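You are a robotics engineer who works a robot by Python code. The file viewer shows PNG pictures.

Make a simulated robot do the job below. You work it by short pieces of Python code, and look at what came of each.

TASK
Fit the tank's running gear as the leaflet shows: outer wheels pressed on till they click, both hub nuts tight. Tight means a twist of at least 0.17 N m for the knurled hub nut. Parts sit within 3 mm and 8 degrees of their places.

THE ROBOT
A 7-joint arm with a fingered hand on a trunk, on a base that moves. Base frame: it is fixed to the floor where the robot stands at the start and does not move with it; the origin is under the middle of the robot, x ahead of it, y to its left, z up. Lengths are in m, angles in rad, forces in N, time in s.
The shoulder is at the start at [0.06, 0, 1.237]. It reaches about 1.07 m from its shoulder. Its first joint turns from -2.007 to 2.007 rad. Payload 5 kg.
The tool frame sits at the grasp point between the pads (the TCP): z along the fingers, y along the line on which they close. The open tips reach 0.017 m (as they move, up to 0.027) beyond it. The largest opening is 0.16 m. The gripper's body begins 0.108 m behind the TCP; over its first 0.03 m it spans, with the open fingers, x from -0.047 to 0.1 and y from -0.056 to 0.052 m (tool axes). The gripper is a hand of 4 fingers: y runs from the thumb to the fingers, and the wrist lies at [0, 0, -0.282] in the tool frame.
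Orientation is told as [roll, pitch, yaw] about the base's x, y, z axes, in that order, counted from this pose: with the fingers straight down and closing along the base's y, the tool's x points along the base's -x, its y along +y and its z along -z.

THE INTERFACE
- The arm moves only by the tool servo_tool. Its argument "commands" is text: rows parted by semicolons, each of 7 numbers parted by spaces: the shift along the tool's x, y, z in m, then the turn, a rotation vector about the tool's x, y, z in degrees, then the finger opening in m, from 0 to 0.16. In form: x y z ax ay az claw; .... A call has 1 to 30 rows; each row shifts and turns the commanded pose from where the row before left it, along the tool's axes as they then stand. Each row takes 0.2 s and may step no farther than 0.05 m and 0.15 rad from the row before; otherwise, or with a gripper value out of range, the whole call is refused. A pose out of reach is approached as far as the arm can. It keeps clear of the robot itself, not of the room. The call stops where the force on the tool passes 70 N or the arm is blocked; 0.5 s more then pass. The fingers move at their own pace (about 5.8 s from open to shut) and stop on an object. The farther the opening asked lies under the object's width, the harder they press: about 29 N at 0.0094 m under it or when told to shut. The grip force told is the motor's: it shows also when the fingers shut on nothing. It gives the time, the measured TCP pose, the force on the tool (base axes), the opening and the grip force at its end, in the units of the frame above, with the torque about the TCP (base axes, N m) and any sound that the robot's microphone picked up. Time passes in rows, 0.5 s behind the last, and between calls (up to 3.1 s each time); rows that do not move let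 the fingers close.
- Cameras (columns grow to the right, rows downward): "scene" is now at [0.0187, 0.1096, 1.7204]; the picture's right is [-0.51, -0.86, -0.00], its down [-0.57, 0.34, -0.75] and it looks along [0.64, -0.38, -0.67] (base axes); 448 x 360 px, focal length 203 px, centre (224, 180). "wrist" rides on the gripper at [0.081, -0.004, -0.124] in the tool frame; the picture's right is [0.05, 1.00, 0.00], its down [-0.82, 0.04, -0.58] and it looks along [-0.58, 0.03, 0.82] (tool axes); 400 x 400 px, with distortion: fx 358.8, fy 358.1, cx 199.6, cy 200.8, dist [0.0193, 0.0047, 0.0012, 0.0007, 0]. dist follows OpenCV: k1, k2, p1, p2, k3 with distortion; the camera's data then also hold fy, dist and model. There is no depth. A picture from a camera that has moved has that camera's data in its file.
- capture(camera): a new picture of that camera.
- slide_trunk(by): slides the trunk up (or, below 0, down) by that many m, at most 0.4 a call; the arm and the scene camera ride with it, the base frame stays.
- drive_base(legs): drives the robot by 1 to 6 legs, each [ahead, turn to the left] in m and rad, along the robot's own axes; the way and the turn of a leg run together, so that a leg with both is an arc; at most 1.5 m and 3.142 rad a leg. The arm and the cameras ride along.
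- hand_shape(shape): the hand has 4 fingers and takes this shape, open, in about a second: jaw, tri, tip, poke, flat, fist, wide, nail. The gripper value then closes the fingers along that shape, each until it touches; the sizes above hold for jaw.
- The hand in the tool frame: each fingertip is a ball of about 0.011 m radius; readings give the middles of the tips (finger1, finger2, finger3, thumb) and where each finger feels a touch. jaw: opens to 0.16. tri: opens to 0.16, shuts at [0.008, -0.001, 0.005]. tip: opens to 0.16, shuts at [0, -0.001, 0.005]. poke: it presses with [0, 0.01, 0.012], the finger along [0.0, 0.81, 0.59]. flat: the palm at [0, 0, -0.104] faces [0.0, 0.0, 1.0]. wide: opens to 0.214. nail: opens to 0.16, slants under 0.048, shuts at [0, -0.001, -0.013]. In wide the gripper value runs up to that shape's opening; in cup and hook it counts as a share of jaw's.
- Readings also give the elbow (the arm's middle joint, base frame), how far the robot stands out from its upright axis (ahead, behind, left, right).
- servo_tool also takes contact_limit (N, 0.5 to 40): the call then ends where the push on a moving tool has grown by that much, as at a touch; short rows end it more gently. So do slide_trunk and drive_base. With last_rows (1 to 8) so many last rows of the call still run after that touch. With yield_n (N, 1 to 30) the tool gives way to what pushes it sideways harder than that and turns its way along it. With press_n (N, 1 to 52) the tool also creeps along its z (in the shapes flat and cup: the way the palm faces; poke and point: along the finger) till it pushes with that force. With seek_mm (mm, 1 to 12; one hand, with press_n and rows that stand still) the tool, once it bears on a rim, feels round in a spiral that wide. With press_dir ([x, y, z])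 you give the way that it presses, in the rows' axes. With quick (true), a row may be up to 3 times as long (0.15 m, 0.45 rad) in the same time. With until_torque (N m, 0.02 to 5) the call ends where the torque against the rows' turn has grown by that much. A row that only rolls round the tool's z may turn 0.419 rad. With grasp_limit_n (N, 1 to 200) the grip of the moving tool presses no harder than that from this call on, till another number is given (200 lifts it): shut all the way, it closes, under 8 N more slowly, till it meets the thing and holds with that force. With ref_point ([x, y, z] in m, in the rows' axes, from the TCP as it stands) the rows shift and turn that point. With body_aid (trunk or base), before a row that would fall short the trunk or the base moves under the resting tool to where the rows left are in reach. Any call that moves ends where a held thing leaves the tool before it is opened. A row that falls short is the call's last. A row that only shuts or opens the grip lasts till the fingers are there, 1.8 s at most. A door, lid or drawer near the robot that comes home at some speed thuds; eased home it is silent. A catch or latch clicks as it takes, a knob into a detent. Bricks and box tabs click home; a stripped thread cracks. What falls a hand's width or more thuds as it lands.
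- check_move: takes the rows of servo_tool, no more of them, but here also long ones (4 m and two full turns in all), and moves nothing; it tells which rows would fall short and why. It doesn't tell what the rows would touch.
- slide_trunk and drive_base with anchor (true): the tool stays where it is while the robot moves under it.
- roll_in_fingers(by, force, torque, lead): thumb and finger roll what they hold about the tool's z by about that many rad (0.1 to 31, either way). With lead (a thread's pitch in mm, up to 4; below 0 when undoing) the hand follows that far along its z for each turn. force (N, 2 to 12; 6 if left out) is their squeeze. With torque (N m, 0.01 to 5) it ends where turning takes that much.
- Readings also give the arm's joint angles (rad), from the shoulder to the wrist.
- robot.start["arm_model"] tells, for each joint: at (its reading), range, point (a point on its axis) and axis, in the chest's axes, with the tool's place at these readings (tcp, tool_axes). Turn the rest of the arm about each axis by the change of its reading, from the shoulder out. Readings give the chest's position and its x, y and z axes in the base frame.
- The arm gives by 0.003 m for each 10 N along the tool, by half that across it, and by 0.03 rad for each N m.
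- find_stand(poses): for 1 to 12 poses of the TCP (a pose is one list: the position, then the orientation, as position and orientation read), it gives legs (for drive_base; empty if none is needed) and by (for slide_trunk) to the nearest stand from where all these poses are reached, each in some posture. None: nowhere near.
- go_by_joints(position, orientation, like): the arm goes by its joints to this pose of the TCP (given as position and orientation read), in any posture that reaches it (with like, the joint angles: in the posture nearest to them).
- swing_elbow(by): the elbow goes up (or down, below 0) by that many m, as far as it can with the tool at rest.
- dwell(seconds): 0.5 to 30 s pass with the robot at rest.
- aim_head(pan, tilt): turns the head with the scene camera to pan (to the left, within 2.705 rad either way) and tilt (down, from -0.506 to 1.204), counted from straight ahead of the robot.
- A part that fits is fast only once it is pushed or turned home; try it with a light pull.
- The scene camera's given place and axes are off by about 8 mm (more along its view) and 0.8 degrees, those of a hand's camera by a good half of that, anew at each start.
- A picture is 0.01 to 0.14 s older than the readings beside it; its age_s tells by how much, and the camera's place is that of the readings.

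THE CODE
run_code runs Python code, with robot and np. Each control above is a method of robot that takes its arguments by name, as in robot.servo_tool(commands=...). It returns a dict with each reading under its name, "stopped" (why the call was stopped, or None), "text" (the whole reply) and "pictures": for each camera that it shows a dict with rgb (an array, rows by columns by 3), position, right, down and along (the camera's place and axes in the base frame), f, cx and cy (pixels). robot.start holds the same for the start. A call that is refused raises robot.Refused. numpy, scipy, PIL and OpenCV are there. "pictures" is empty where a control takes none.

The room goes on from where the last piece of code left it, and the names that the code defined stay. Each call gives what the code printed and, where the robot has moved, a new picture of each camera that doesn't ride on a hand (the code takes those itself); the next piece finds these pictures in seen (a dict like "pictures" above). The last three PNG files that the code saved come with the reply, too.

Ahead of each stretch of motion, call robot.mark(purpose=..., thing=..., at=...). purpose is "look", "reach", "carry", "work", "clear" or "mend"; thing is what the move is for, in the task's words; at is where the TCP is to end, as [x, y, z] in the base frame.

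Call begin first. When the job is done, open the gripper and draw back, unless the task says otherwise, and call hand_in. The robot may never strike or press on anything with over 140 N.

Request:
begin()

```text
The code runs in /workdir/runs/start0.
clock: 0.0
position: [-0.0239, -0.465, 1.1691]
orientation: [0.0, -0.002, 0.001]
force: [1.0, 0.8, 0.2]
ft_torque: [0.0, 0.0, 0.02]
width: 0.1601
grip_force: 0.1
shape: jaw
fingertips: [[0.0306, 0.0901, 0.0073], [-0.0007, 0.0897, 0.0073], [-0.0301, 0.0899, 0.0067], [0.0001, -0.0915, 0.0033]]
joint angles: [1.389, 0.199, -0.403, 1.901, -0.257, 1.244, 2.539]
elbow: [0.0634, -0.1145, 1.6072]
trunk travel left (down, up): [-0.846, 0.144]
robot x, y, heading: [0.0026, 0.0019, 0.001]
stands out: [0.302, 0.302, 0.345, 0.572]
chest position: [0.0004, -0.0007, 1.2368]
chest axes: [[1.0, 0.0, 0.0], [0.0, 1.0, 0.0001], [0.0, -0.0001, 1.0]]
head pan, tilt: [-0.538, 0.73]
at 0 s; pictures: scene
```

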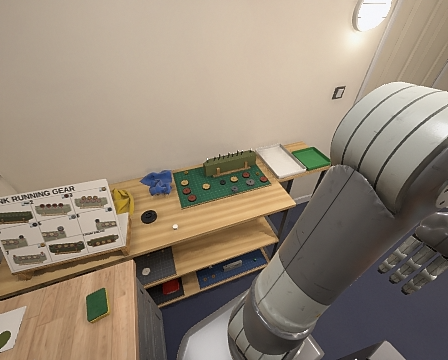

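```python
from PIL import Image
import json
print({k:v for k,v in robot.start.items() if k not in('pictures','text')})
p=robot.capture(camera='scene')
print(p.keys())
P=p['pictures']['scene']
print({k:v for k,v in P.items() if k!='rgb'})
im=Image.fromarray(P['rgb']); im.resize((448*3,360*3),Image.LANCZOS).save('s0.png')
im.crop((0,160,150,290)).resize((1200,1040),Image.LANCZOS).save('s1.png')
w=robot.capture(camera='wrist')['pictures']['wrist']
print({k:v for k,v in w.items() if k!='rgb'})
Image.fromarray(w['rgb']).resize((800,800),Image.LANCZOS).save('w0.png')
```

```text
{'stopped': None, 'clock': 0.0, 'position': [-0.0239, -0.465, 1.1691], 'orientation': [0.0, -0.002, 0.001], 'force': [1.0, 0.8, 0.2], 'ft_torque': [0.0, 0.0, 0.02], 'width': 0.1601, 'grip_force': 0.1, 'shape': 'jaw', 'fingertips': [[0.0306, 0.0901, 0.0073], [-0.0007, 0.0897, 0.0073], [-0.0301, 0.0899, 0.0067], [0.0001, -0.0915, 0.0033]], 'joint angles': [1.389, 0.199, -0.403, 1.901, -0.257, 1.244, 2.539], 'elbow': [0.0634, -0.1145, 1.6072], 'trunk travel left (down, up)': [-0.846, 0.144], 'robot x, y, heading': [0.0026, 0.0019, 0.001], 'stands out': [0.302, 0.302, 0.345, 0.572], 'chest position': [0.0004, -0.0007, 1.2368], 'chest axes': [[1.0, 0.0, 0.0], [0.0, 1.0, 0.0001], [0.0, -0.0001, 1.0]], 'head pan, tilt': [-0.538, 0.73], 'arm_model': {'at': [1.38963, 0.19897, -0.40282, 1.90101, -0.25587, 1.24529, 2.53876], 'range': [[-1.95477, 1.95477], [-0.31416, 2.70526], [-2.56563, 2.56563], [0.03491, 2.56563], [-2.86234, 2.86234], [-2.86234, 2.86234], [-3.00197, 3.00197]], 'point': [[0.06, 0.0001, -0.0999], [0.06, 0.0001, 0.0001], [0.0642, -0.0225, 0.1138], [0.065, -0.113, 0.3721], [0.0355, -0.2386, 0.3448], [-0.024, -0.4639, 0.2139], [-0.024, -0.4639, 0.1439]], 'axis': [[0.0, -0.0001, -1.0], [0.9836, 0.1803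, 0.0], [0.0356, -0.1944, 0.9803], [0.9742, -0.2122, -0.0775], [-0.2226, -0.8429, -0.4898], [0.7132, -0.491, -0.5002], [-0.0002, -0.0002, -1.0]], 'slides': [False, False, False, False, False, False, False], 'tcp': [-0.0241, -0.464, -0.0678], 'tool_axes': [[-1.0, 0.0, 0.0002], [0.0, 1.0, -0.0002], [-0.0002, -0.0002, -1.0]]}}
dict_keys(['stopped', 'text', 'taken', 'pictures'])
{'position': array([0.0187, 0.1096, 1.7204]), 'right': array([-5.114e-01, -8.593e-01, -1.000e-04]), 'down': array([-0.5726,  0.3408, -0.7457]), 'along': array([ 0.6408, -0.3813, -0.6663]), 'f': 203.4, 'cx': 224.0, 'cy': 180.0, 'age_s': 0.023}
{'position': array([-0.1068, -0.4678,  1.2923]), 'right': array([-0.0523,  0.9987, -0.0017]), 'down': array([0.8153, 0.0436, 0.5774]), 'along': array([ 0.5768,  0.0288, -0.8164]), 'f': 358.8, 'cx': 199.6, 'cy': 200.8, 'fy': 358.1, 'dist': array([0.0193, 0.0047, 0.0012, 0.0007, 0.    ]), 'model': 'radial', 'age_s': 0.038}
at 0 s; pictures: s0.png, s1.png, w0.png
```

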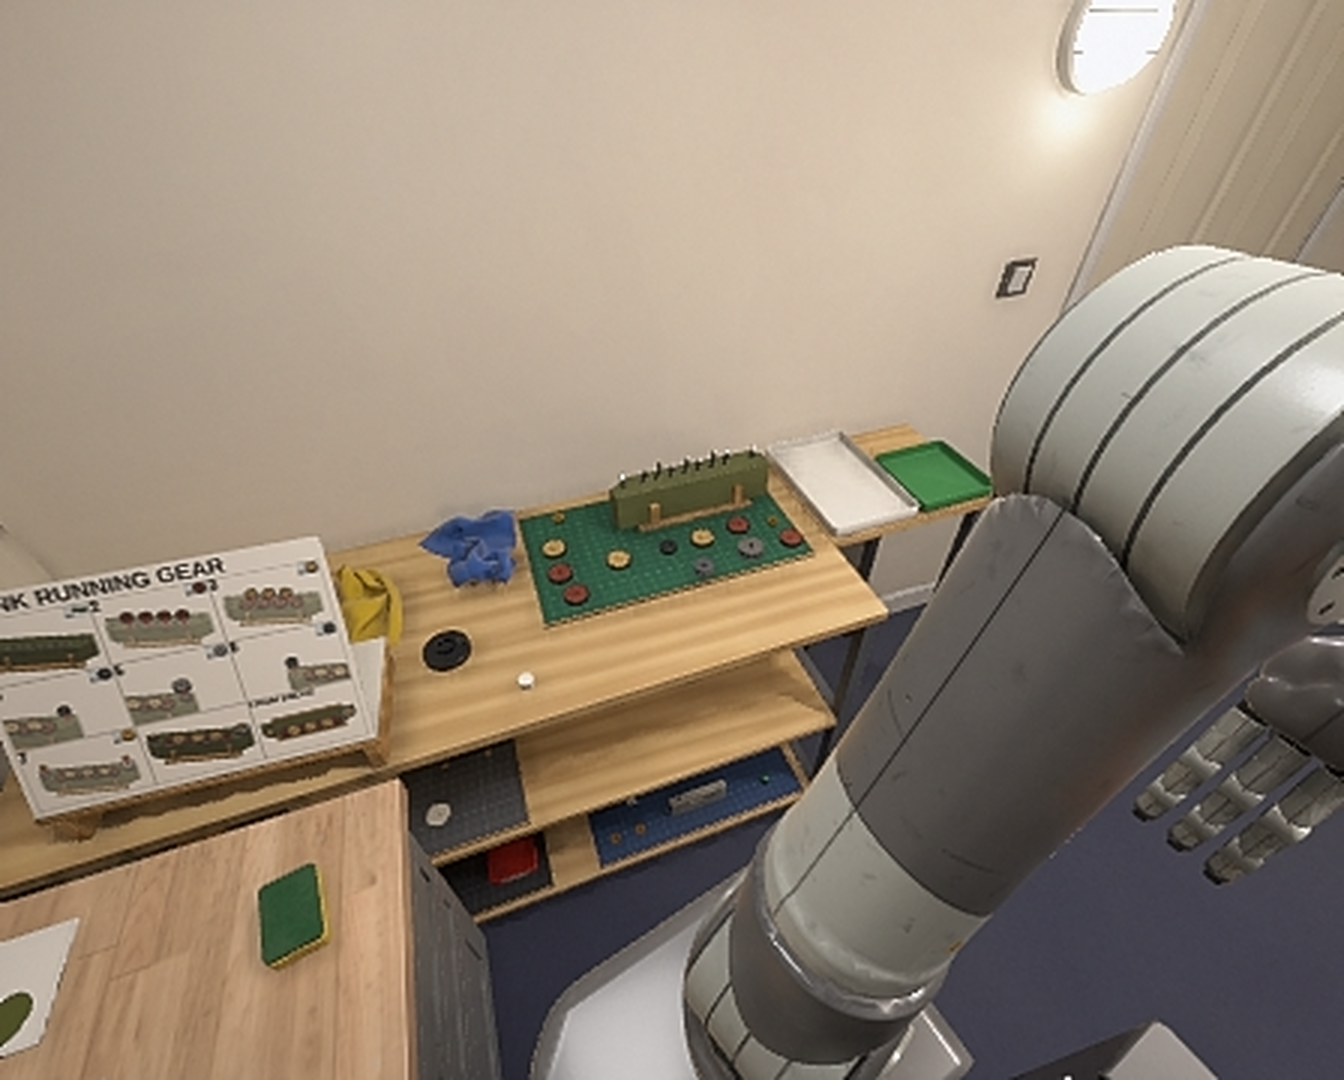

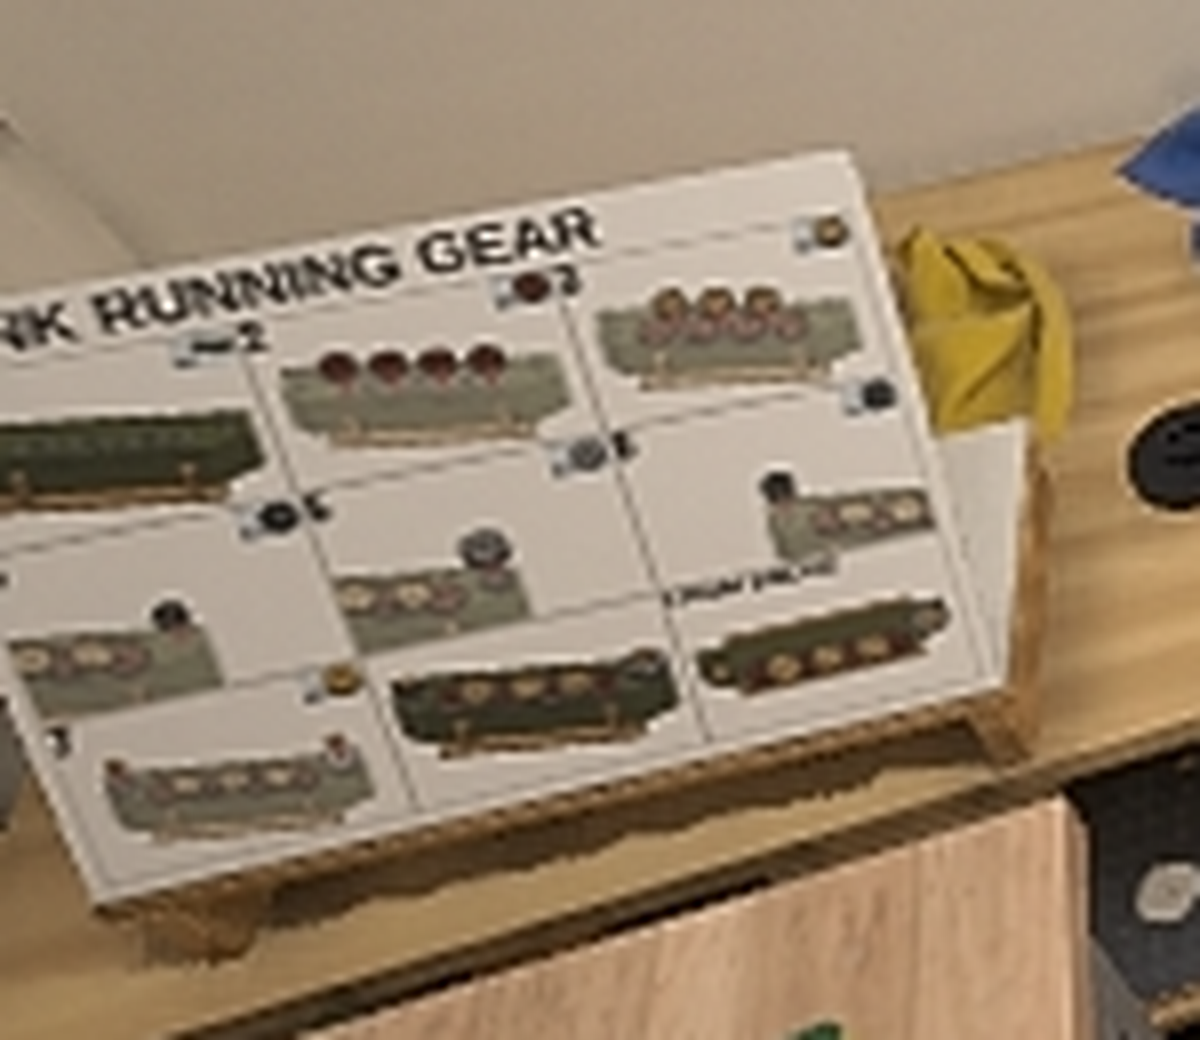

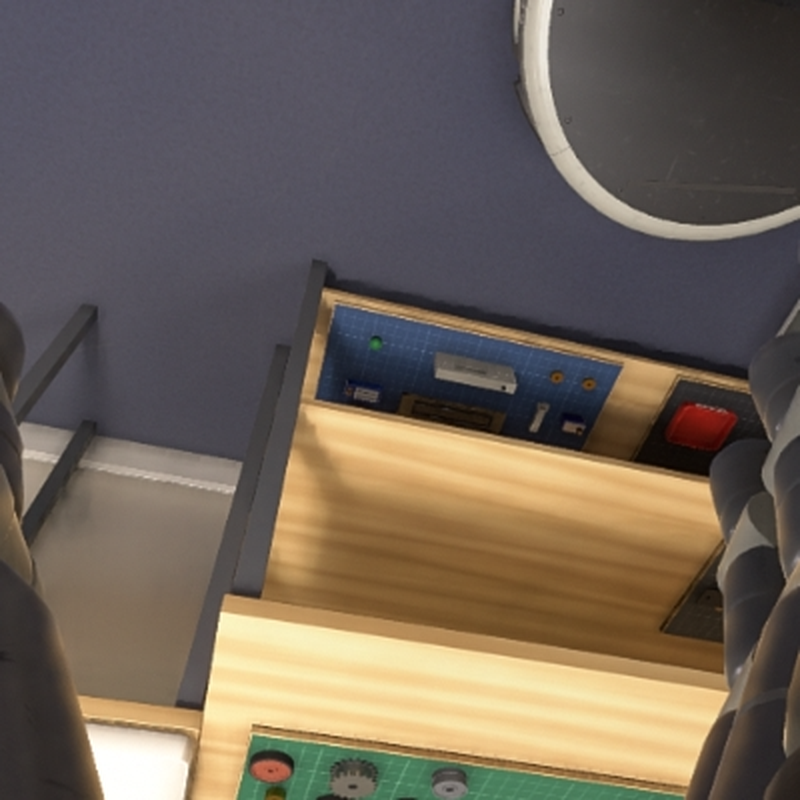

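```python
import cv2
from scipy.spatial.transform import Rotation as Rot
def ray(P,u,v):
    if 'dist' in P and P['dist'] is not None:
        K=np.array([[P['f'],0,P['cx']],[0,P.get('fy',P['f']),P['cy']],[0,0,1]])
        x,y=cv2.undistortPoints(np.array([[[u,v]]],float),K,np.array(P['dist'],float))[0,0]
    else:
        x=(u-P['cx'])/P['f']; y=(v-P['cy'])/P['f']
    d=np.array(P['along'])+x*np.array(P['right'])+y*np.array(P['down'])
    return np.array(P['position']),d/np.linalg.norm(d)
def onz(P,u,v,z):
    o,d=ray(P,u,v); return o+d*(z-o[2])/d[2]
def tri(obs):
    A=np.zeros((3,3));b=np.zeros(3);rs=[]
    for P,u,v in obs:
        o,d=ray(P,u,v);M=np.eye(3)-np.outer(d,d);A+=M;b+=M@o;rs.append((o,M))
    x=np.linalg.solve(A,b)
    return x,[np.linalg.norm(M@(x-o)) for o,M in rs]
def proj(P,X):
    X=np.atleast_2d(np.array(X,float))-np.array(P['position'])
    c=np.stack([X@np.array(P['right']),X@np.array(P['down']),X@np.array(P['along'])],1)
    if 'dist' in P and P['dist'] is not None:
        K=np.array([[P['f'],0,P['cx']],[0,P.get('fy',P['f']),P['cy']],[0,0,1]])
        return cv2.projectPoints(c,np.zeros(3),np.zeros(3),K,np.array(P['dist'],float))[0][:,0]
    return np.stack([P['cx']+P['f']*c[:,0]/c[:,2],P['cy']+P['f']*c[:,1]/c[:,2]],1)
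def crop(P,box,name,s=None):
    im=Image.fromarray(P['rgb']).crop(box)
    if s is None: s=max(1,int(1100/max(im.size)))
    im.resize((im.size[0]*s,im.size[1]*s),Image.BICUBIC).save(name); return s
S0=P;W0=w
np.set_printoptions(precision=4,suppress=True)
for a,b in [((790/3,537/3),(271/2,767/2)),((751/3,546/3),(353/2,779/2)),((703/3,566/3),(449/2,786/2)),((887/3,610/3),(222/2,612/2))]:
    print(tri([(S0,*a),(W0,*b)]))
crop(S0,(165,135,285,215),'s2.png')
```

```text
(array([ 0.7014, -0.5759,  0.8781]), [np.float64(0.010442965995630715), np.float64(0.010442965995630927)])
(array([ 0.7136, -0.4847,  0.8839]), [np.float64(0.011815763690471402), np.float64(0.011815763690471385)])
(array([ 0.7184, -0.3743,  0.883 ]), [np.float64(0.008483532815649793), np.float64(0.008483532815649703)])
(array([ 0.4607, -0.6134,  0.8612]), [np.float64(0.011864248626626977), np.float64(0.011864248626627084)])
at 0 s; pictures: s2.png
```

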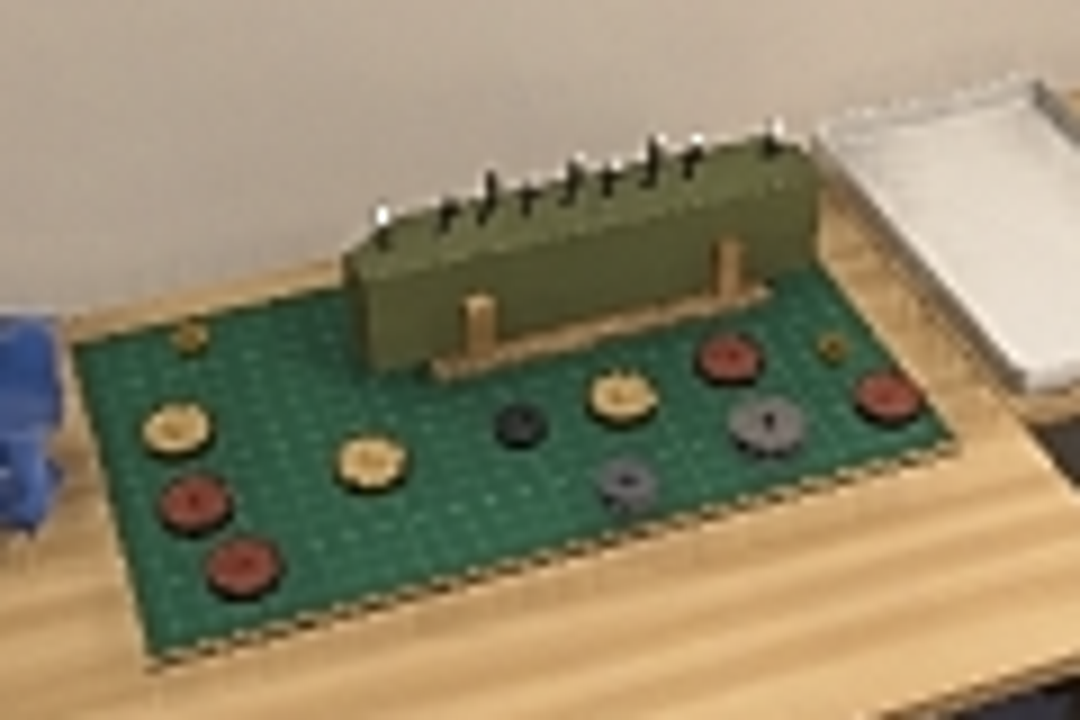

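```python
def c2(u,v): return 165+u/9-0.5,135+v/9-0.5
items={'nutL':(190,338),'tan1':(177,425),'red1':(196,502),'red2':(243,565),'tan2':(371,460),'black':(520,425),'idler':(627,482),'tan3':(622,396),'red3':(729,356),'sprk':(767,423),'nutR':(832,347),'red4':(888,396),'matFL':(150,660),'matFR':(955,437),'matBL':(73,345)}
for k,(u,v) in items.items(): print(k,onz(S0,*c2(u,v),0.875))
for u,v in [(383,240),(445,225),(690,172),(772,153)]: print('axle',onz(S0,*c2(u,v),0.98))
for u,v in [(370,372),(812,265)]: print('hullbottom',onz(S0,*c2(u,v),0.875))
for n,u,v,z in [('tableFR',887,610,.86),('tableF',400,768,.86),('tableF2',0,885,.86),('tableB',330,555,.86),('tableB2',600,492,.86),('counter corner',402,783,.9),('counter',0,905,.9),('counter',420,1080,.9),('leafBR',378,738,.9),('leafBL',35,820,.9)]:
    print(n,onz(S0,u/3,v/3,z))
```

```text
nutL [ 1.0267 -0.1988  0.875 ]
tan1 [ 0.9439 -0.1545  0.875 ]
red1 [ 0.8674 -0.1362  0.875 ]
red2 [ 0.7995 -0.1396  0.875 ]
tan2 [ 0.8445 -0.2531  0.875 ]
black [ 0.8235 -0.3569  0.875 ]
idler [ 0.7386 -0.3894  0.875 ]
tan3 [ 0.813  -0.4334  0.875 ]
red3 [ 0.8103 -0.5227  0.875 ]
sprk [ 0.7384 -0.5038  0.875 ]
nutR [ 0.7805 -0.5924  0.875 ]
red4 [ 0.7179 -0.5931  0.875 ]
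matFL [ 0.7561 -0.0595  0.875 ]
matFR [ 0.6613 -0.6055  0.875 ]
matBL [ 1.0625 -0.1232  0.875 ]
axle [ 0.9316 -0.3135  0.98  ]
axle [ 0.9252 -0.3578  0.98  ]
axle [ 0.8922 -0.5378  0.98  ]
axle [ 0.8818 -0.6021  0.98  ]
hullbottom [ 0.9261 -0.2937  0.875 ]
hullbottom [ 0.8659 -0.6391  0.875 ]
tableFR [ 0.4706 -0.6285  0.86  ]
tableF [0.615  0.2271 0.86  ]
tableF2 [0.7149 0.7089 0.86  ]
tableB [1.1666 0.2462 0.86  ]
tableB2 [ 1.0753 -0.3247  0.86  ]
counter corner [0.563  0.2243 0.9   ]
counter [0.6541 0.6767 0.9   ]
counter [0.2323 0.2798 0.9   ]
leafBR [0.6523 0.239  0.9   ]
leafBL [0.7606 0.6564 0.9   ]
at 0 s; pictures: none, as the robot has not moved
```

```python
robot.mark(purpose='look',thing='leaflet',at=[-0.024,-0.465,1.169])
r=robot.aim_head(pan=-0.25,tilt=0.6)
print(r['text'])
S1=robot.capture(camera='scene')['pictures']['scene']
print({k:v for k,v in S1.items() if k!='rgb'})
crop(S1,(10,150,200,290),'s1.png',6)
```

```text
clock: 1.2
position: [-0.0239, -0.465, 1.1691]
orientation: [0.0, -0.002, 0.001]
force: [0.6, 0.5, 0.8]
ft_torque: [-0.01, 0.01, 0.03]
width: 0.1601
grip_force: 0.2
shape: jaw
fingertips: [[0.0306, 0.0901, 0.0073], [-0.0007, 0.0897, 0.0073], [-0.0301, 0.0899, 0.0067], [0.0001, -0.0915, 0.0033]]
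joint angles: [1.389, 0.199, -0.403, 1.901, -0.257, 1.244, 2.539]
elbow: [0.0634, -0.1145, 1.6072]
trunk travel left (down, up): [-0.846, 0.144]
robot x, y, heading: [0.0026, 0.0019, 0.001]
stands out: [0.302, 0.302, 0.345, 0.572]
chest position: [0.0004, -0.0007, 1.2368]
chest axes: [[1.0, 0.0, 0.0], [0.0, 1.0, 0.0001], [0.0, -0.0001, 1.0]]
head pan, tilt: [-0.251, 0.599]
{'position': array([0.034 , 0.1323, 1.7327]), 'right': array([-0.2479, -0.9688, -0.0001]), 'down': array([-0.5466,  0.1399, -0.8257]), 'along': array([ 0.7999, -0.2046, -0.5642]), 'f': 203.4, 'cx': 224.0, 'cy': 180.0, 'age_s': 0.047}
at 1 s; pictures: scene, s1.png
```

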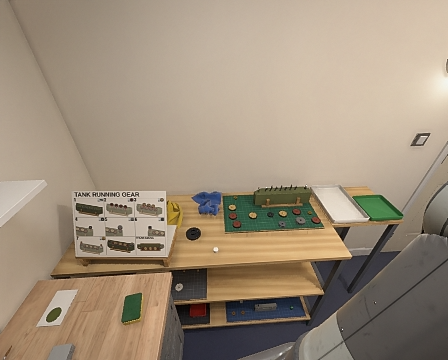

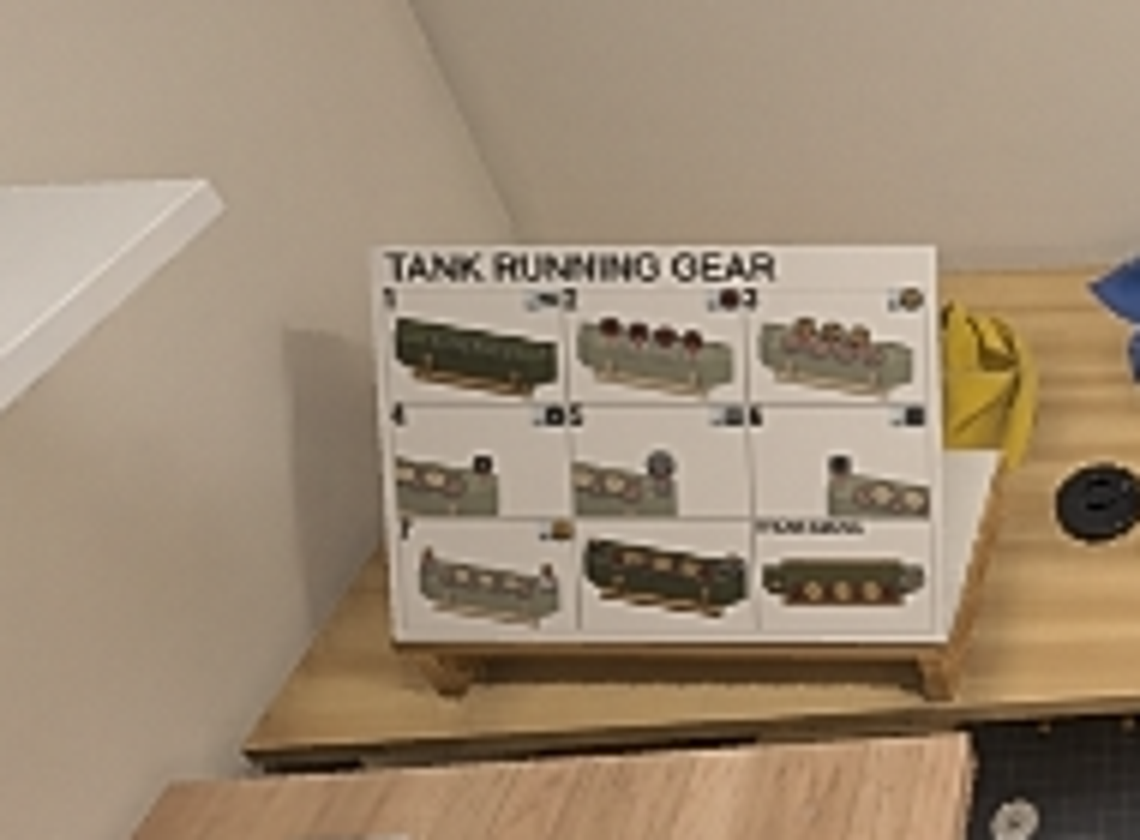

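```python
from scipy.optimize import least_squares
cs=[(372,246),(937,246),(947,640),(393,642)]
cs=[(10+u/6-.5,150+v/6-.5) for u,v in cs]
BR=onz(S1,*cs[2],0.91);BL=onz(S1,*cs[3],0.91)
def f(v): return np.r_[proj(S1,BL+v)[0]-cs[0],proj(S1,BR+v)[0]-cs[1],300*v@(BR-BL)]
s=least_squares(f,[0.2,0,0.2]);print(BL,BR,np.linalg.norm(BL-BR),s.x,np.linalg.norm(s.x),s.fun)
LC=(BL+BR)/2+s.x/2;n=np.cross(BR-BL,s.x);n/=np.linalg.norm(n);print(LC,n)
R0=np.diag([-1.,1,-1])
def Rof(o): return Rot.from_euler('xyz',o).as_matrix()@R0
def ori(R): return Rot.from_matrix(R@R0.T).as_euler('xyz')
AM=robot.start['arm_model']
def fk(q,pts=False):
    T=np.eye(4);P=[]
    for i in range(7):
        a=np.array(AM['axis'][i]);a=a/np.linalg.norm(a);p=np.array(AM['point'][i])
        P.append(T[:3,:3]@p+T[:3,3])
        Ri=Rot.from_rotvec(a*(q[i]-AM['at'][i])).as_matrix()
        Ti=np.eye(4);Ti[:3,:3]=Ri;Ti[:3,3]=p-Ri@p;T=T@Ti
    out=(T[:3,:3]@np.array(AM['tcp'])+T[:3,3],T[:3,:3]@np.array(AM['tool_axes']).T)
    return out+(np.array(P),) if pts else out
print(fk(r['joint angles'],True))
Rt=Rof(r['orientation']);pt=np.array(r['position'])
CAMp=Rt.T@(W0['position']-pt);CAMR=Rt.T@np.stack([W0['right'],W0['down'],W0['along']],1);print(CAMp,CAMR)
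poses=[[x,y,z,0,0,-0.167] for x,y,z in [(1.027,-.199,.875),(.8,-.14,.875),(.718,-.593,.875),(.93,-.313,1.05),(.88,-.6,1.05),(.74,-.39,.875),(1.027,-.199,1.05)]]
print(robot.find_stand(poses=poses)['text'])
```

```text
[0.7638 0.6569 0.91  ] [0.6597 0.2432 0.91  ] 0.42659063445766626 [ 0.1517 -0.0372  0.2635] 0.3063304272209637 [-0.0405  0.1174  0.1075 -0.1177 -0.1154]
[0.7876 0.4314 1.0418] [-0.8343  0.2099  0.5098]
(array([-0.0243, -0.4642, -0.0678]), array([[-1.    , -0.0014, -0.0018],
       [-0.0014,  1.    , -0.0009],
       [ 0.0018, -0.0009, -1.    ]]), array([[ 0.06  ,  0.0001, -0.0999],
       [ 0.06  ,  0.0001,  0.0001],
       [ 0.0642, -0.0225,  0.1138],
       [ 0.0651, -0.113 ,  0.3721],
       [ 0.0356, -0.2386,  0.3448],
       [-0.0238, -0.4639,  0.2139],
       [-0.0239, -0.464 ,  0.1439]]))
[ 0.0827 -0.0027 -0.1234] [[ 0.0513 -0.8165 -0.5752]
 [ 0.9988  0.0428  0.0282]
 [ 0.0016 -0.5758  0.8176]]
legs: None
by: None
at 1 s; pictures: scene
```

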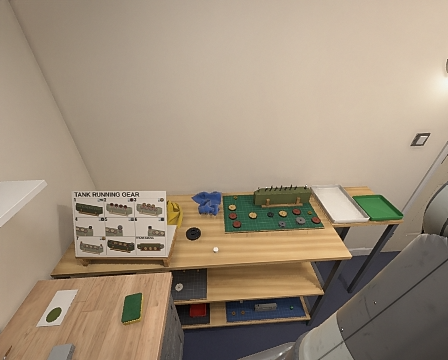

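```python
LO=np.array(AM['range'])[:,0];HI=np.array(AM['range'])[:,1]
def chest(r):
    return np.array(r['chest position']),np.array(r['chest axes']).T
def ik(p,R,q0,ch,w=0.002):
    cp,cR=ch;pl=cR.T@(np.array(p)-cp);Rl=cR.T@R
    def f(q):
        a,b=fk(q);return np.r_[a-pl,0.3*Rot.from_matrix(b@Rl.T).as_rotvec(),w*(q-q0)]
    s=least_squares(f,np.clip(q0,LO+1e-3,HI-1e-3),bounds=(LO,HI));return s.x,np.linalg.norm(s.fun[:6])
q0=np.array(r['joint angles']);ch=chest(r)
q=q0
for a in np.linspace(-1.6,0,5):
    q,e=ik([0.06+0.55*np.cos(a),0.55*np.sin(a),1.17],Rof([0,0,a+1.5]),q,ch);print(a,q,e)
qf=q
def camq(q,ch):
    a,b=fk(q);p=ch[0]+ch[1]@a;R=ch[1]@b;return p+R@CAMp,R@CAMR,p,R
for cpos in [(0.47,0.30,1.28),(0.45,0.25,1.27)]:
    cpos=np.array(cpos);d=LC-cpos;d/=np.linalg.norm(d)
    def f(q):
        c,Rc,_,_=camq(q,ch);return np.r_[c-cpos,0.3*(Rc[:,2]-d),0.005*(q-qf)]
    s=least_squares(f,qf,bounds=(LO+.15,HI-.15));c,Rc,p,R=camq(s.x,ch);print(s.x,np.linalg.norm(s.fun[:6]),p,ori(R),R,fk(s.x,True)[2][[3,5]]+ch[0])
for yaw in (1.4,-1.74):
  for sub in (slice(0,7),slice(1,6)):
    poses=[[x,y,z,0,0,yaw] for x,y,z in [(1.027,-.199,.885),(.8,-.14,.885),(.718,-.593,.885),(.93,-.313,1.03),(.88,-.6,1.03),(.74,-.39,.885),(1.027,-.199,1.0)]][sub]
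    print(yaw,robot.find_stand(poses=poses)['text'])
```

```text
-1.6 [ 1.3127  0.3901 -0.3676  1.6403 -0.2278  1.3448  2.715 ] 8.869034057830662e-06
-1.2000000000000002 [ 1.0414  0.3757 -0.2015  1.6407 -0.2952  1.3375  2.7724] 4.485666137020086e-06
-0.8 [ 0.7734  0.3699 -0.0334  1.6408 -0.362   1.3346  2.8268] 4.303953805334903e-06
-0.3999999999999999 [ 0.5052  0.3726  0.134   1.6404 -0.4296  1.336   2.8791] 4.319930578371489e-06
0.0 [ 0.2331  0.3835  0.2978  1.6397 -0.4991  1.3414  2.9301] 4.530553857764586e-06
Traceback (most recent call last):
  File "code6", line 20, in <module>
    s=least_squares(f,qf,bounds=(LO+.15,HI-.15));c,Rc,p,R=camq(s.x,ch);print(s.x,np.linalg.norm(s.fun[:6]),p,ori(R),R,fk(s.x,True)[2][[3,5]]+ch[0])
ValueError: Initial guess is outside of provided bounds
at 1 s; pictures: none, as the robot has not moved
```

```python
for cpos in [(0.47,0.30,1.28),(0.45,0.25,1.27)]:
    cpos=np.array(cpos);d=LC-cpos;d/=np.linalg.norm(d)
    def f(q):
        c,Rc,_,_=camq(q,ch);return np.r_[c-cpos,0.3*(Rc[:,2]-d),0.005*(q-qf)]
    s=least_squares(f,np.clip(qf,LO+.2,HI-.2),bounds=(LO+.15,HI-.15));c,Rc,p,R=camq(s.x,ch);print(s.x,np.linalg.norm(s.fun[:6]),p,ori(R),R,fk(s.x,True)[2][[3,5]]+ch[0])
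for yaw in (1.4,-1.74):
  for sub in (slice(0,7),slice(1,6)):
    poses=[[x,y,z,0,0,yaw] for x,y,z in [(1.027,-.199,.885),(.8,-.14,.885),(.718,-.593,.885),(.93,-.313,1.03),(.88,-.6,1.03),(.74,-.39,.885),(1.027,-.199,1.0)]][sub]
    print(yaw,robot.find_stand(poses=poses)['text'])
```

```text
[ 0.2315  0.3105  0.6166  2.0874 -1.5577 -0.5743  1.4908] 0.0002307977347352104 [0.5806 0.3491 1.1938] [ 0.9512  0.2278 -0.5873] [[-0.8109  0.4748  0.342 ]
 [ 0.5398  0.3815  0.7504]
 [ 0.2258  0.7931 -0.5657]] [[ 0.2107 -0.0125  1.5953]
 [ 0.4843  0.1377  1.3531]]
[-0.7831  0.3571  0.2018  2.2157  1.6768 -1.3271  2.4428] 0.0005149967059162289 [0.5649 0.3083 1.1959] [-1.2405  0.4468  1.5909] [[ 0.0181 -0.3161  0.9486]
 [-0.9016 -0.4152 -0.1211]
 [ 0.4321 -0.8531 -0.2925]] [[0.1764 0.1262 1.5857]
 [0.2977 0.3424 1.2782]]
1.4 legs: None
by: None
1.4 legs: [[0.0, -0.588], [0.2704, 0.0], [0.0, 0.326]]
by: 0.0
-1.74 legs: None
by: None
-1.74 legs: [[0.0, -0.588], [0.2704, 0.0], [0.0, 0.326]]
by: 0.0
at 1 s; pictures: scene
```

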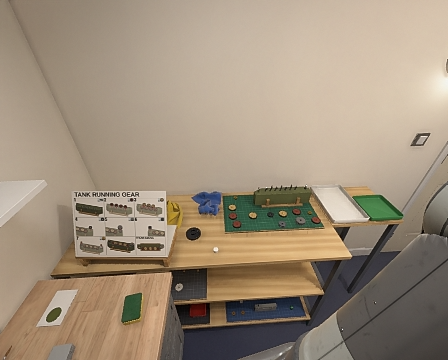

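```python
from scipy.spatial.transform import Slerp
from scipy.interpolate import CubicSpline, PchipInterpolator
LO2=LO.copy();LO2[5]=0.3
cpos=np.array((0.47,0.30,1.29));d=LC-cpos;d/=np.linalg.norm(d)
qn=np.array([-0.5,0.4,0,1.7,-0.2,0.9,2.4])
def f(q):
    c,Rc,_,_=camq(q,ch);return np.r_[c-cpos,0.3*(Rc[:,2]-d),0.005*(q-qn)]
s=least_squares(f,qn,bounds=(LO2+.15,HI-.25));c,Rc,pL,RL=camq(s.x,ch);print(s.x,np.linalg.norm(s.fun[:6]),pL,ori(RL),RL,Rc,fk(s.x,True)[2][[3,5]]+ch[0])
ST={'r':r}
def pose(r=None):
    r=r or ST['r'];return np.array(r['position']),Rof(r['orientation'])
def rows_from(p,R,path):
    out=[]
    for p2,R2,w in path:
        dp=R.T@(p2-p);dr=np.degrees(Rot.from_matrix(R.T@R2).as_rotvec())
        out.append(' '.join(['%.5f'%x for x in dp]+['%.3f'%x for x in dr]+['%.4f'%w]));p,R=p2,R2
    return out
def plan(way,R1,w,step=0.04,astep=0.12,start=None,rspan=(0,1),nmin=1):
    p,R=start or pose()
    pts=np.array([p]+[np.array(x,float) for x in way])
    L=np.r_[0,np.cumsum(np.linalg.norm(np.diff(pts,axis=0),axis=1)+1e-6)]
    cs=PchipInterpolator(L,pts) if len(pts)>2 else (lambda t:pts[0]+np.outer(np.array(t)/L[-1],pts[1]-pts[0]))
    tt=np.linspace(0,L[-1],400);pp=cs(tt);ss=np.r_[0,np.cumsum(np.linalg.norm(np.diff(pp,axis=0),axis=1)+1e-9)]
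    if R1 is None:R1=R
    rv=Rot.from_matrix(R1@R.T).as_rotvec()
    n=max(nmin,int(np.ceil(max(ss[-1]/step,np.linalg.norm(rv)/astep/(rspan[1]-rspan[0]))*1.2)))
    path=[]
    for i in range(1,n+1):
        u=i/n;u=u-0.2*np.sin(2*np.pi*u)/(2*np.pi)
        a=np.clip((u-rspan[0])/(rspan[1]-rspan[0]),0,1)
        path.append((np.array([np.interp(u*ss[-1],ss,pp[:,k]) for k in range(3)]),Rot.from_rotvec(rv*a).as_matrix()@R,w))
    return rows_from(p,R,path),path
rows,path=plan([(0.36,-0.38,1.19),(0.56,-0.05,1.21),pL],RL,0.16,step=0.049)
print(len(rows))
q=q0
for p_,R_,_ in path[::3]+path[-1:]:
    q,e=ik(p_,R_,q,ch);print(p_,q,round(e,4),fk(q,True)[2][5]+ch[0])
print(robot.check_move(commands=';'.join(rows[:30]))['text'])
```

```text
[-1.8048  1.88   -2.0551  1.9001  1.0425  1.2676  2.752 ] 0.0004591407859784026 [0.5835 0.3431 1.2043] [-1.0603  0.3268  1.4346] [[-0.1286 -0.5221  0.8431]
 [-0.9383 -0.2112 -0.2739]
 [ 0.321  -0.8263 -0.4628]] [[-0.5267 -0.4028  0.7485]
 [-0.2595  0.9148  0.3098]
 [-0.8095 -0.031  -0.5863]] [[0.0076 0.3714 1.1366]
 [0.346  0.4203 1.3346]]
30
[ 0.0078 -0.4645  1.1705] [ 1.3532  0.1645 -0.3753  1.9366 -0.2378  1.2072  2.5698] 0.0 [ 0.0032 -0.4563  1.4521]
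[ 0.1059 -0.4561  1.1751] [ 1.2417  0.0699 -0.2772  2.0369 -0.1896  1.0788  2.6877] 0.0 [ 0.0869 -0.4239  1.4544]
[ 0.213  -0.4348  1.1806] [ 1.121  -0.0037 -0.1556  2.119  -0.1455  0.9282  2.8345] 0.0 [ 0.1749 -0.3785  1.4541]
[ 0.3296 -0.3945  1.1878] [ 1.4326 -0.0509  0.4296  2.1743 -0.1002  0.7558  3.002 ] 0.0004 [ 0.2664 -0.3154  1.4508]
[ 0.4371 -0.3138  1.1971] [ 1.8515 -0.2174  1.0991  2.2372  0.1419  0.6007  3.002 ] 0.0001 [ 0.3442 -0.2155  1.4443]
[ 0.5136 -0.1947  1.2055] [ 1.5837 -0.3142  1.1113  2.3084  0.3185  0.4385  3.002 ] 0.0215 [ 0.3791 -0.1085  1.4302]
[ 0.5581 -0.0635  1.2099] [ 1.3415 -0.3142  1.1701  2.3892  0.4982  0.1718  3.002 ] 0.0576 [ 0.3822 -0.0137  1.3983]
[0.5715 0.0642 1.2098] [ 1.3074 -0.1219  1.7487  2.2741  2.1898 -0.7574  1.9406] 0.0001 [0.3854 0.1739 1.3906]
[0.5792 0.1779 1.2088] [ 1.4644 -0.3142  2.087   2.1611  2.2518 -0.7776  1.9602] 0.0 [0.3701 0.2781 1.3688]
[0.5828 0.2793 1.2065] [ 1.7499 -0.3142  2.5656  2.0546  2.1633 -0.9602  2.0604] 0.0152 [0.3488 0.3512 1.359 ]
[0.5835 0.3431 1.2043] [ 1.6876 -0.3142  2.5656  2.0318  2.1239 -0.9348  2.0091] 0.045 [0.3287 0.3734 1.3662]
every row is in reach
fingertips at the last pose, as now bent (base frame): [[0.539, 0.294, 1.135], [0.543, 0.323, 1.125], [0.547, 0.351, 1.115], [0.636, 0.362, 1.277]]
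at 1 s; pictures: scene
```

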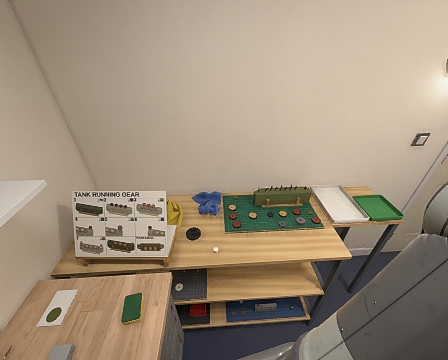

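```python
pA=np.array([0.58,-0.14,1.25]);oA=[0,0,-0.62]
qA,e=ik(pA,Rof(oA),np.array([0.25,0.35,0,1.6,-0.4,1.4,-1.3]),ch);print(qA,e)
c,Rc,_,_=camq(qA,ch);print(c,c+Rc[:,2]*(0.88-c[2])/Rc[2,2])
oB=[0,-0.2,0.33];RB=Rof(oB);dB=(RB@CAMR)[:,2];cB=LC-0.44*dB;pB=cB-RB@CAMp;print(dB,cB,pB,(pB-LC)@n)
qB,e=ik(pB,RB,qA+np.array([-0.9,0,0,0,0,0,0]),ch);print(qB,e)
for t in np.linspace(0,1,6):
    a=fk(q0+(qA-q0)*t,True);print(a[0]+ch[0],a[2][3]+ch[0])
```

```text
[ 0.2889  0.2894  0.0333  1.5462 -0.4676  1.5557 -1.6629] 1.0899119185925508e-05
[ 0.5111 -0.0942  1.3734] [ 0.8036 -0.282   0.88  ]
[ 0.6778  0.262  -0.687 ] [0.4894 0.3161 1.344 ] [0.5883 0.3529 1.2396] 0.2506261251078834
[-0.5955  0.4115  0.0264  1.412  -0.4481  1.33   -1.6303] 3.862021268143751e-06
[-0.0239 -0.4649  1.169 ] [ 0.0655 -0.1137  1.6089]
[ 0.1188 -0.4837  1.1839] [ 0.0961 -0.1159  1.6065]
[ 0.2644 -0.4578  1.1994] [ 0.1275 -0.1095  1.6041]
[ 0.3983 -0.3877  1.2154] [ 0.1573 -0.0945  1.6016]
[ 0.5072 -0.2787  1.2322] [ 0.1832 -0.0715  1.599 ]
[ 0.58 -0.14  1.25] [ 0.203  -0.0415  1.5963]
at 1 s; pictures: none, as the robot has not moved
```

```python
KEYS=['stopped','clock','position','orientation','force','ft_torque','width','grip_force','joint angles']
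def show(r):
    ST['r']=r
    skip=('elbow','trunk travel','robot x','stands out','chest','head pan','shape')
    print(' | '.join(l for l in r['text'].split('\n') if not l.startswith(skip)))
def wrist(name=None,rot=False):
    P=robot.capture(camera='wrist')['pictures']['wrist'];P['pose']=pose();P['tips']=ST['r'].get('fingertips')
    if name:
        im=Image.fromarray(P['rgb']).resize((1200,1200),Image.BICUBIC)
        (im.rotate(180) if rot else im).save(name)
    return P
def go(way,R1,w,step=0.04,astep=0.12,rspan=(0,1),nmin=1,quiet=False,**kw):
    rows,path=plan(way,R1,w,step,astep,rspan=rspan,nmin=nmin)
    for i in range(0,len(rows),30):
        r=robot.servo_tool(commands=';'.join(rows[i:i+30]),**kw);ST['r']=r
        if r['stopped']:break
    if not quiet or r['stopped']: show(r)
    return r
robot.mark(purpose='look',thing='running gear on the mat',at=pA.tolist())
r=robot.go_by_joints(position=pA.tolist(),orientation=oA,like=qA.tolist());show(r)
W1=wrist('w1.png')
if not r['stopped']:
    robot.mark(purpose='look',thing='leaflet',at=pB.tolist())
    r=go([pB],RB,0.16,step=0.048)
    W2=wrist('w2.png',True)
```

```text
clock: 8.2 | position: [0.5804, -0.1394, 1.2504] | orientation: [-0.003, -0.001, -0.618] | force: [-0.6, -0.2, 0.1] | ft_torque: [0.03, -0.02, 0.01] | width: 0.1601 | grip_force: 0.1 | fingertips: [[0.0301, 0.0903, 0.0067], [0.0, 0.0905, 0.0063], [-0.0304, 0.0896, 0.0063], [0.0001, -0.0915, 0.0033]] | joint angles: [0.307, 0.293, 0.059, 1.543, -0.48, 1.557, -1.656]
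clock: 11.2 | position: [0.5874, 0.3556, 1.2399] | orientation: [-0.005, -0.202, 0.325] | force: [0.4, 0.1, -0.2] | ft_torque: [0.02, -0.01, 0.02] | width: 0.1601 | grip_force: 0.0 | fingertips: [[0.0301, 0.0903, 0.0067], [0.0, 0.0905, 0.0063], [-0.0304, 0.0896, 0.0063], [0.0001, -0.0915, 0.0033]] | joint angles: [-0.314, 0.44, 0.428, 1.407, -0.66, 1.361, -1.501] | joints allow a turn about the tool's z of: [6.283, -1.571]
at 11 s; pictures: scene, w1.png, w2.png
```

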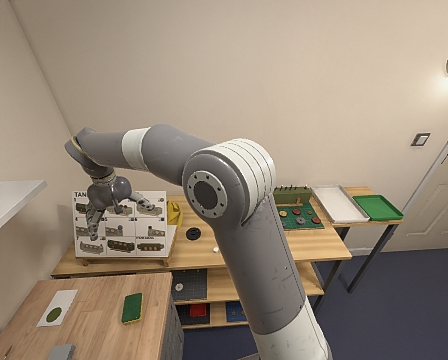

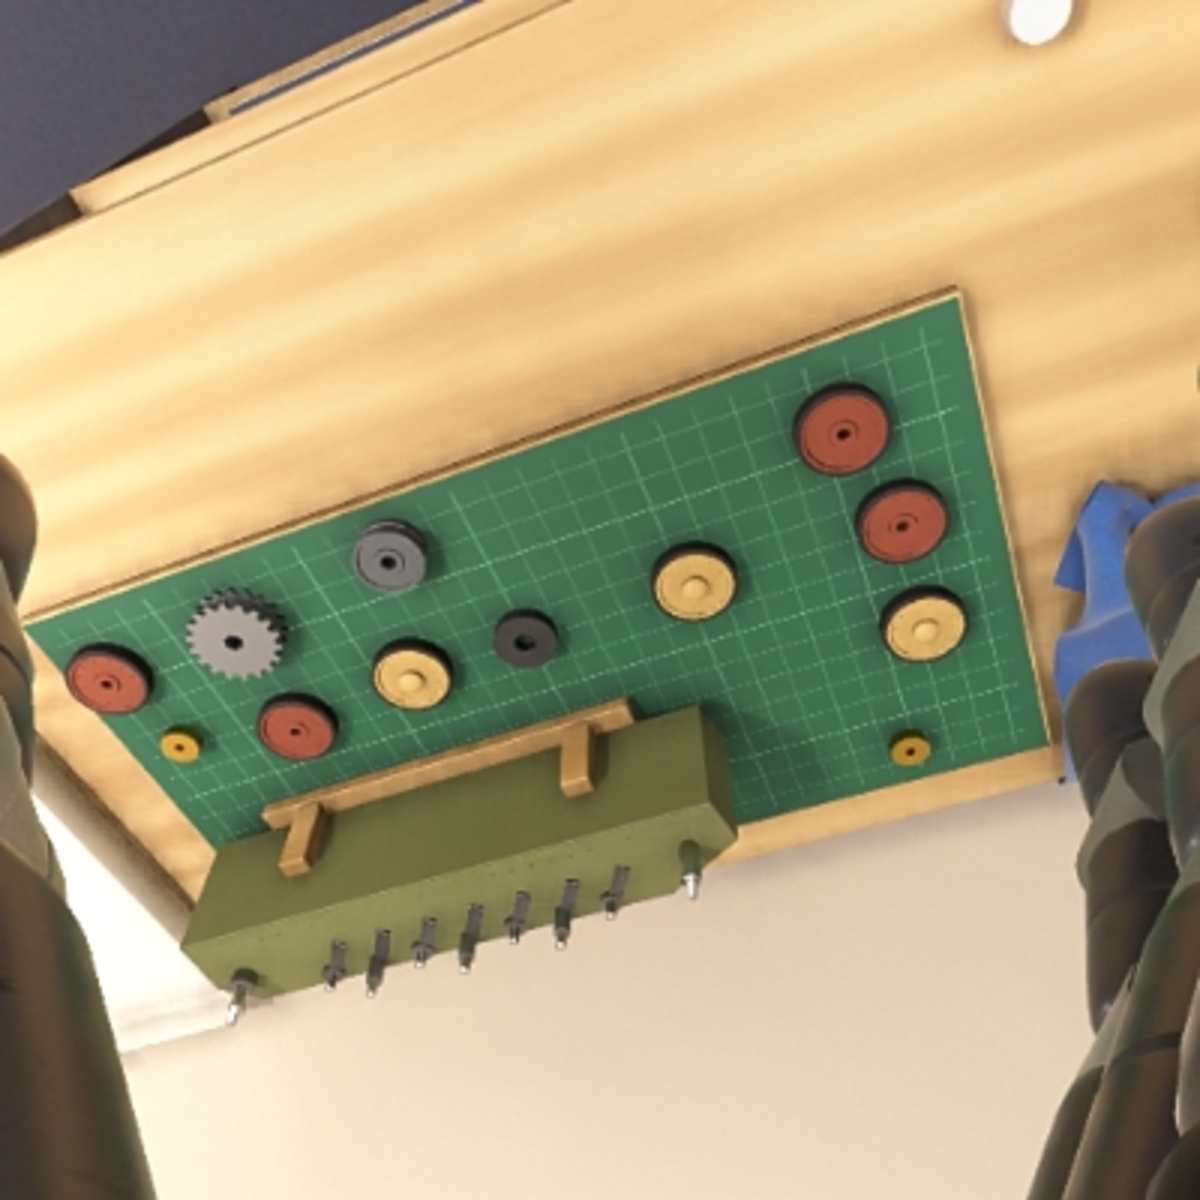

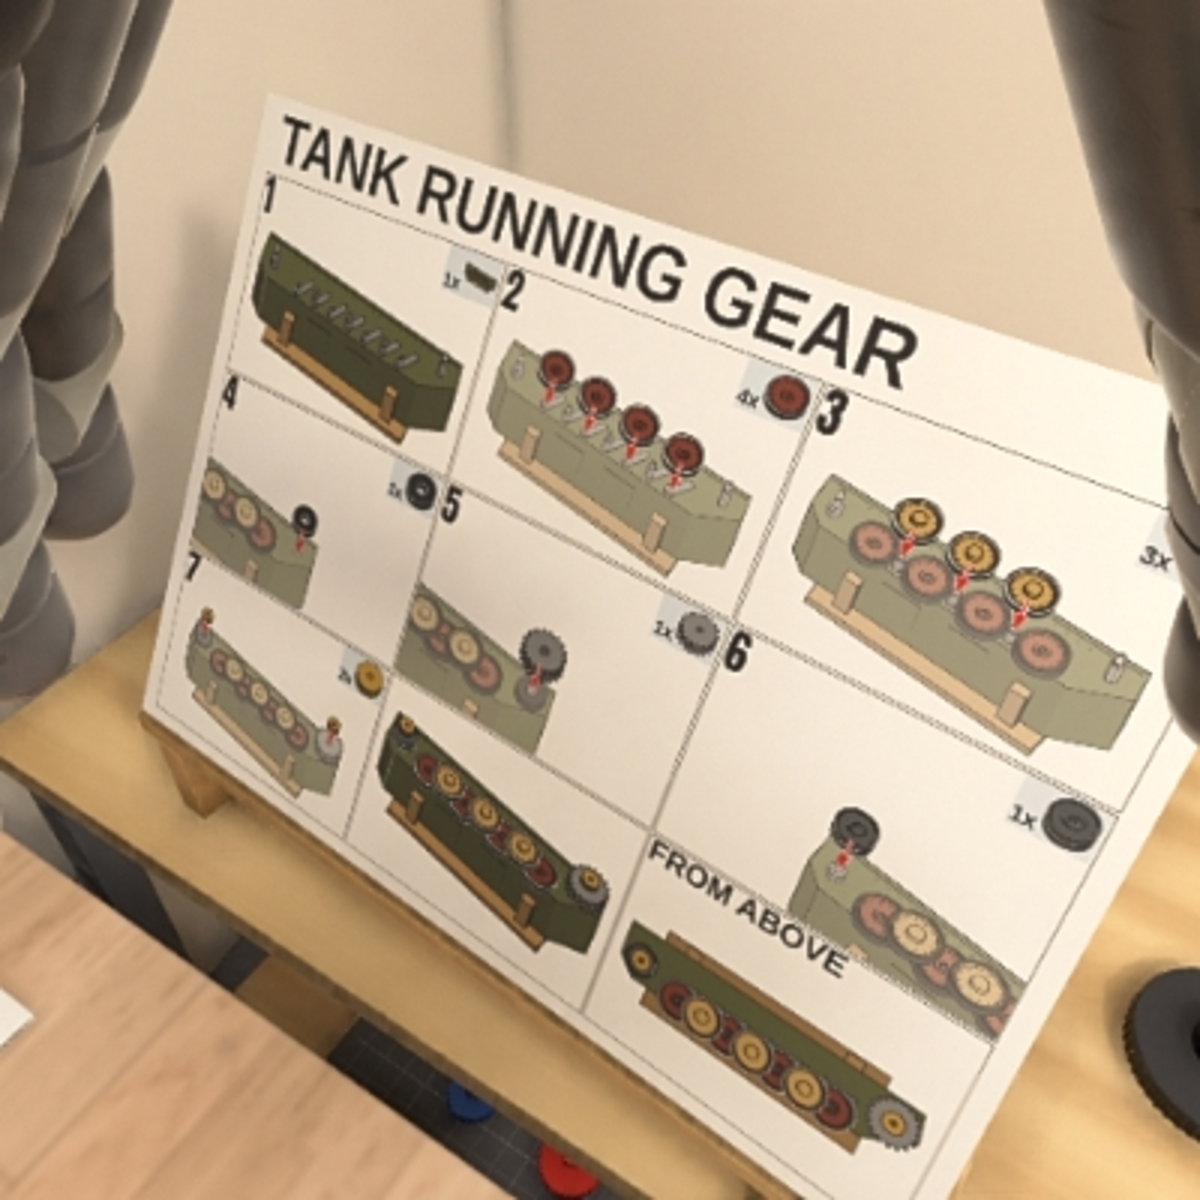

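```python
def unrot(u,v): return (1199-u+0.5)/3-0.5,(1199-v+0.5)/3-0.5
src=np.array([unrot(*x) for x in [(268,172),(508,265),(820,382),(448,482),(733,620),(346,838),(582,1015),(156,705),(650,832),(1118,815)]])
dst=np.array([(0,0),(1,0),(2,0),(1,1),(2,1),(1,3),(2,3),(0,3),(2,2),(3,1)],float)*[520,330]+20
H,_=cv2.findHomography(src,dst)
Image.fromarray(cv2.warpPerspective(W2['rgb'],H,(1600,1030),flags=cv2.INTER_CUBIC)).save('leaf.png')
def ortho(P,c,z,size,res,ang=0.0,name=None):
    # picture up = direction ang (from base x), right = its right
    w_,h_=int(size[0]/res),int(size[1]/res)
    uu,vv=np.meshgrid((np.arange(w_)-w_/2)*res,(np.arange(h_)-h_/2)*res)
    up=np.array([np.cos(ang),np.sin(ang)]);rt=np.array([np.sin(ang),-np.cos(ang)])
    X=np.stack([c[0]+uu*rt[0]-vv*up[0],c[1]+uu*rt[1]-vv*up[1],np.full_like(uu,z)],-1).reshape(-1,3)
    X=X-P['position'];cc=X@np.stack([P['right'],P['down'],P['along']],1)
    x=cc[:,0]/cc[:,2];y=cc[:,1]/cc[:,2]
    if 'dist' in P:
        k1,k2,p1,p2,_=P['dist'];r2=x*x+y*y;g=1+k1*r2+k2*r2*r2
        x,y=x*g+2*p1*x*y+p2*(r2+2*x*x),y*g+p1*(r2+2*y*y)+2*p2*x*y
    m=np.stack([P['cx']+P['f']*x,P['cy']+P.get('fy',P['f'])*y],1).reshape(h_,w_,2).astype(np.float32)
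    im=cv2.remap(P['rgb'],m[...,0],m[...,1],cv2.INTER_CUBIC)
    if name: Image.fromarray(im).save(name)
    return im
ortho(W1,(0.88,-0.45),0.975,(0.45,0.2),0.0003,-0.167+np.pi,'o1.png')
crop(W1,(50,220,260,350),'c1.png',7)
```

```text
at 11 s; pictures: leaf.png, o1.png, c1.png
```

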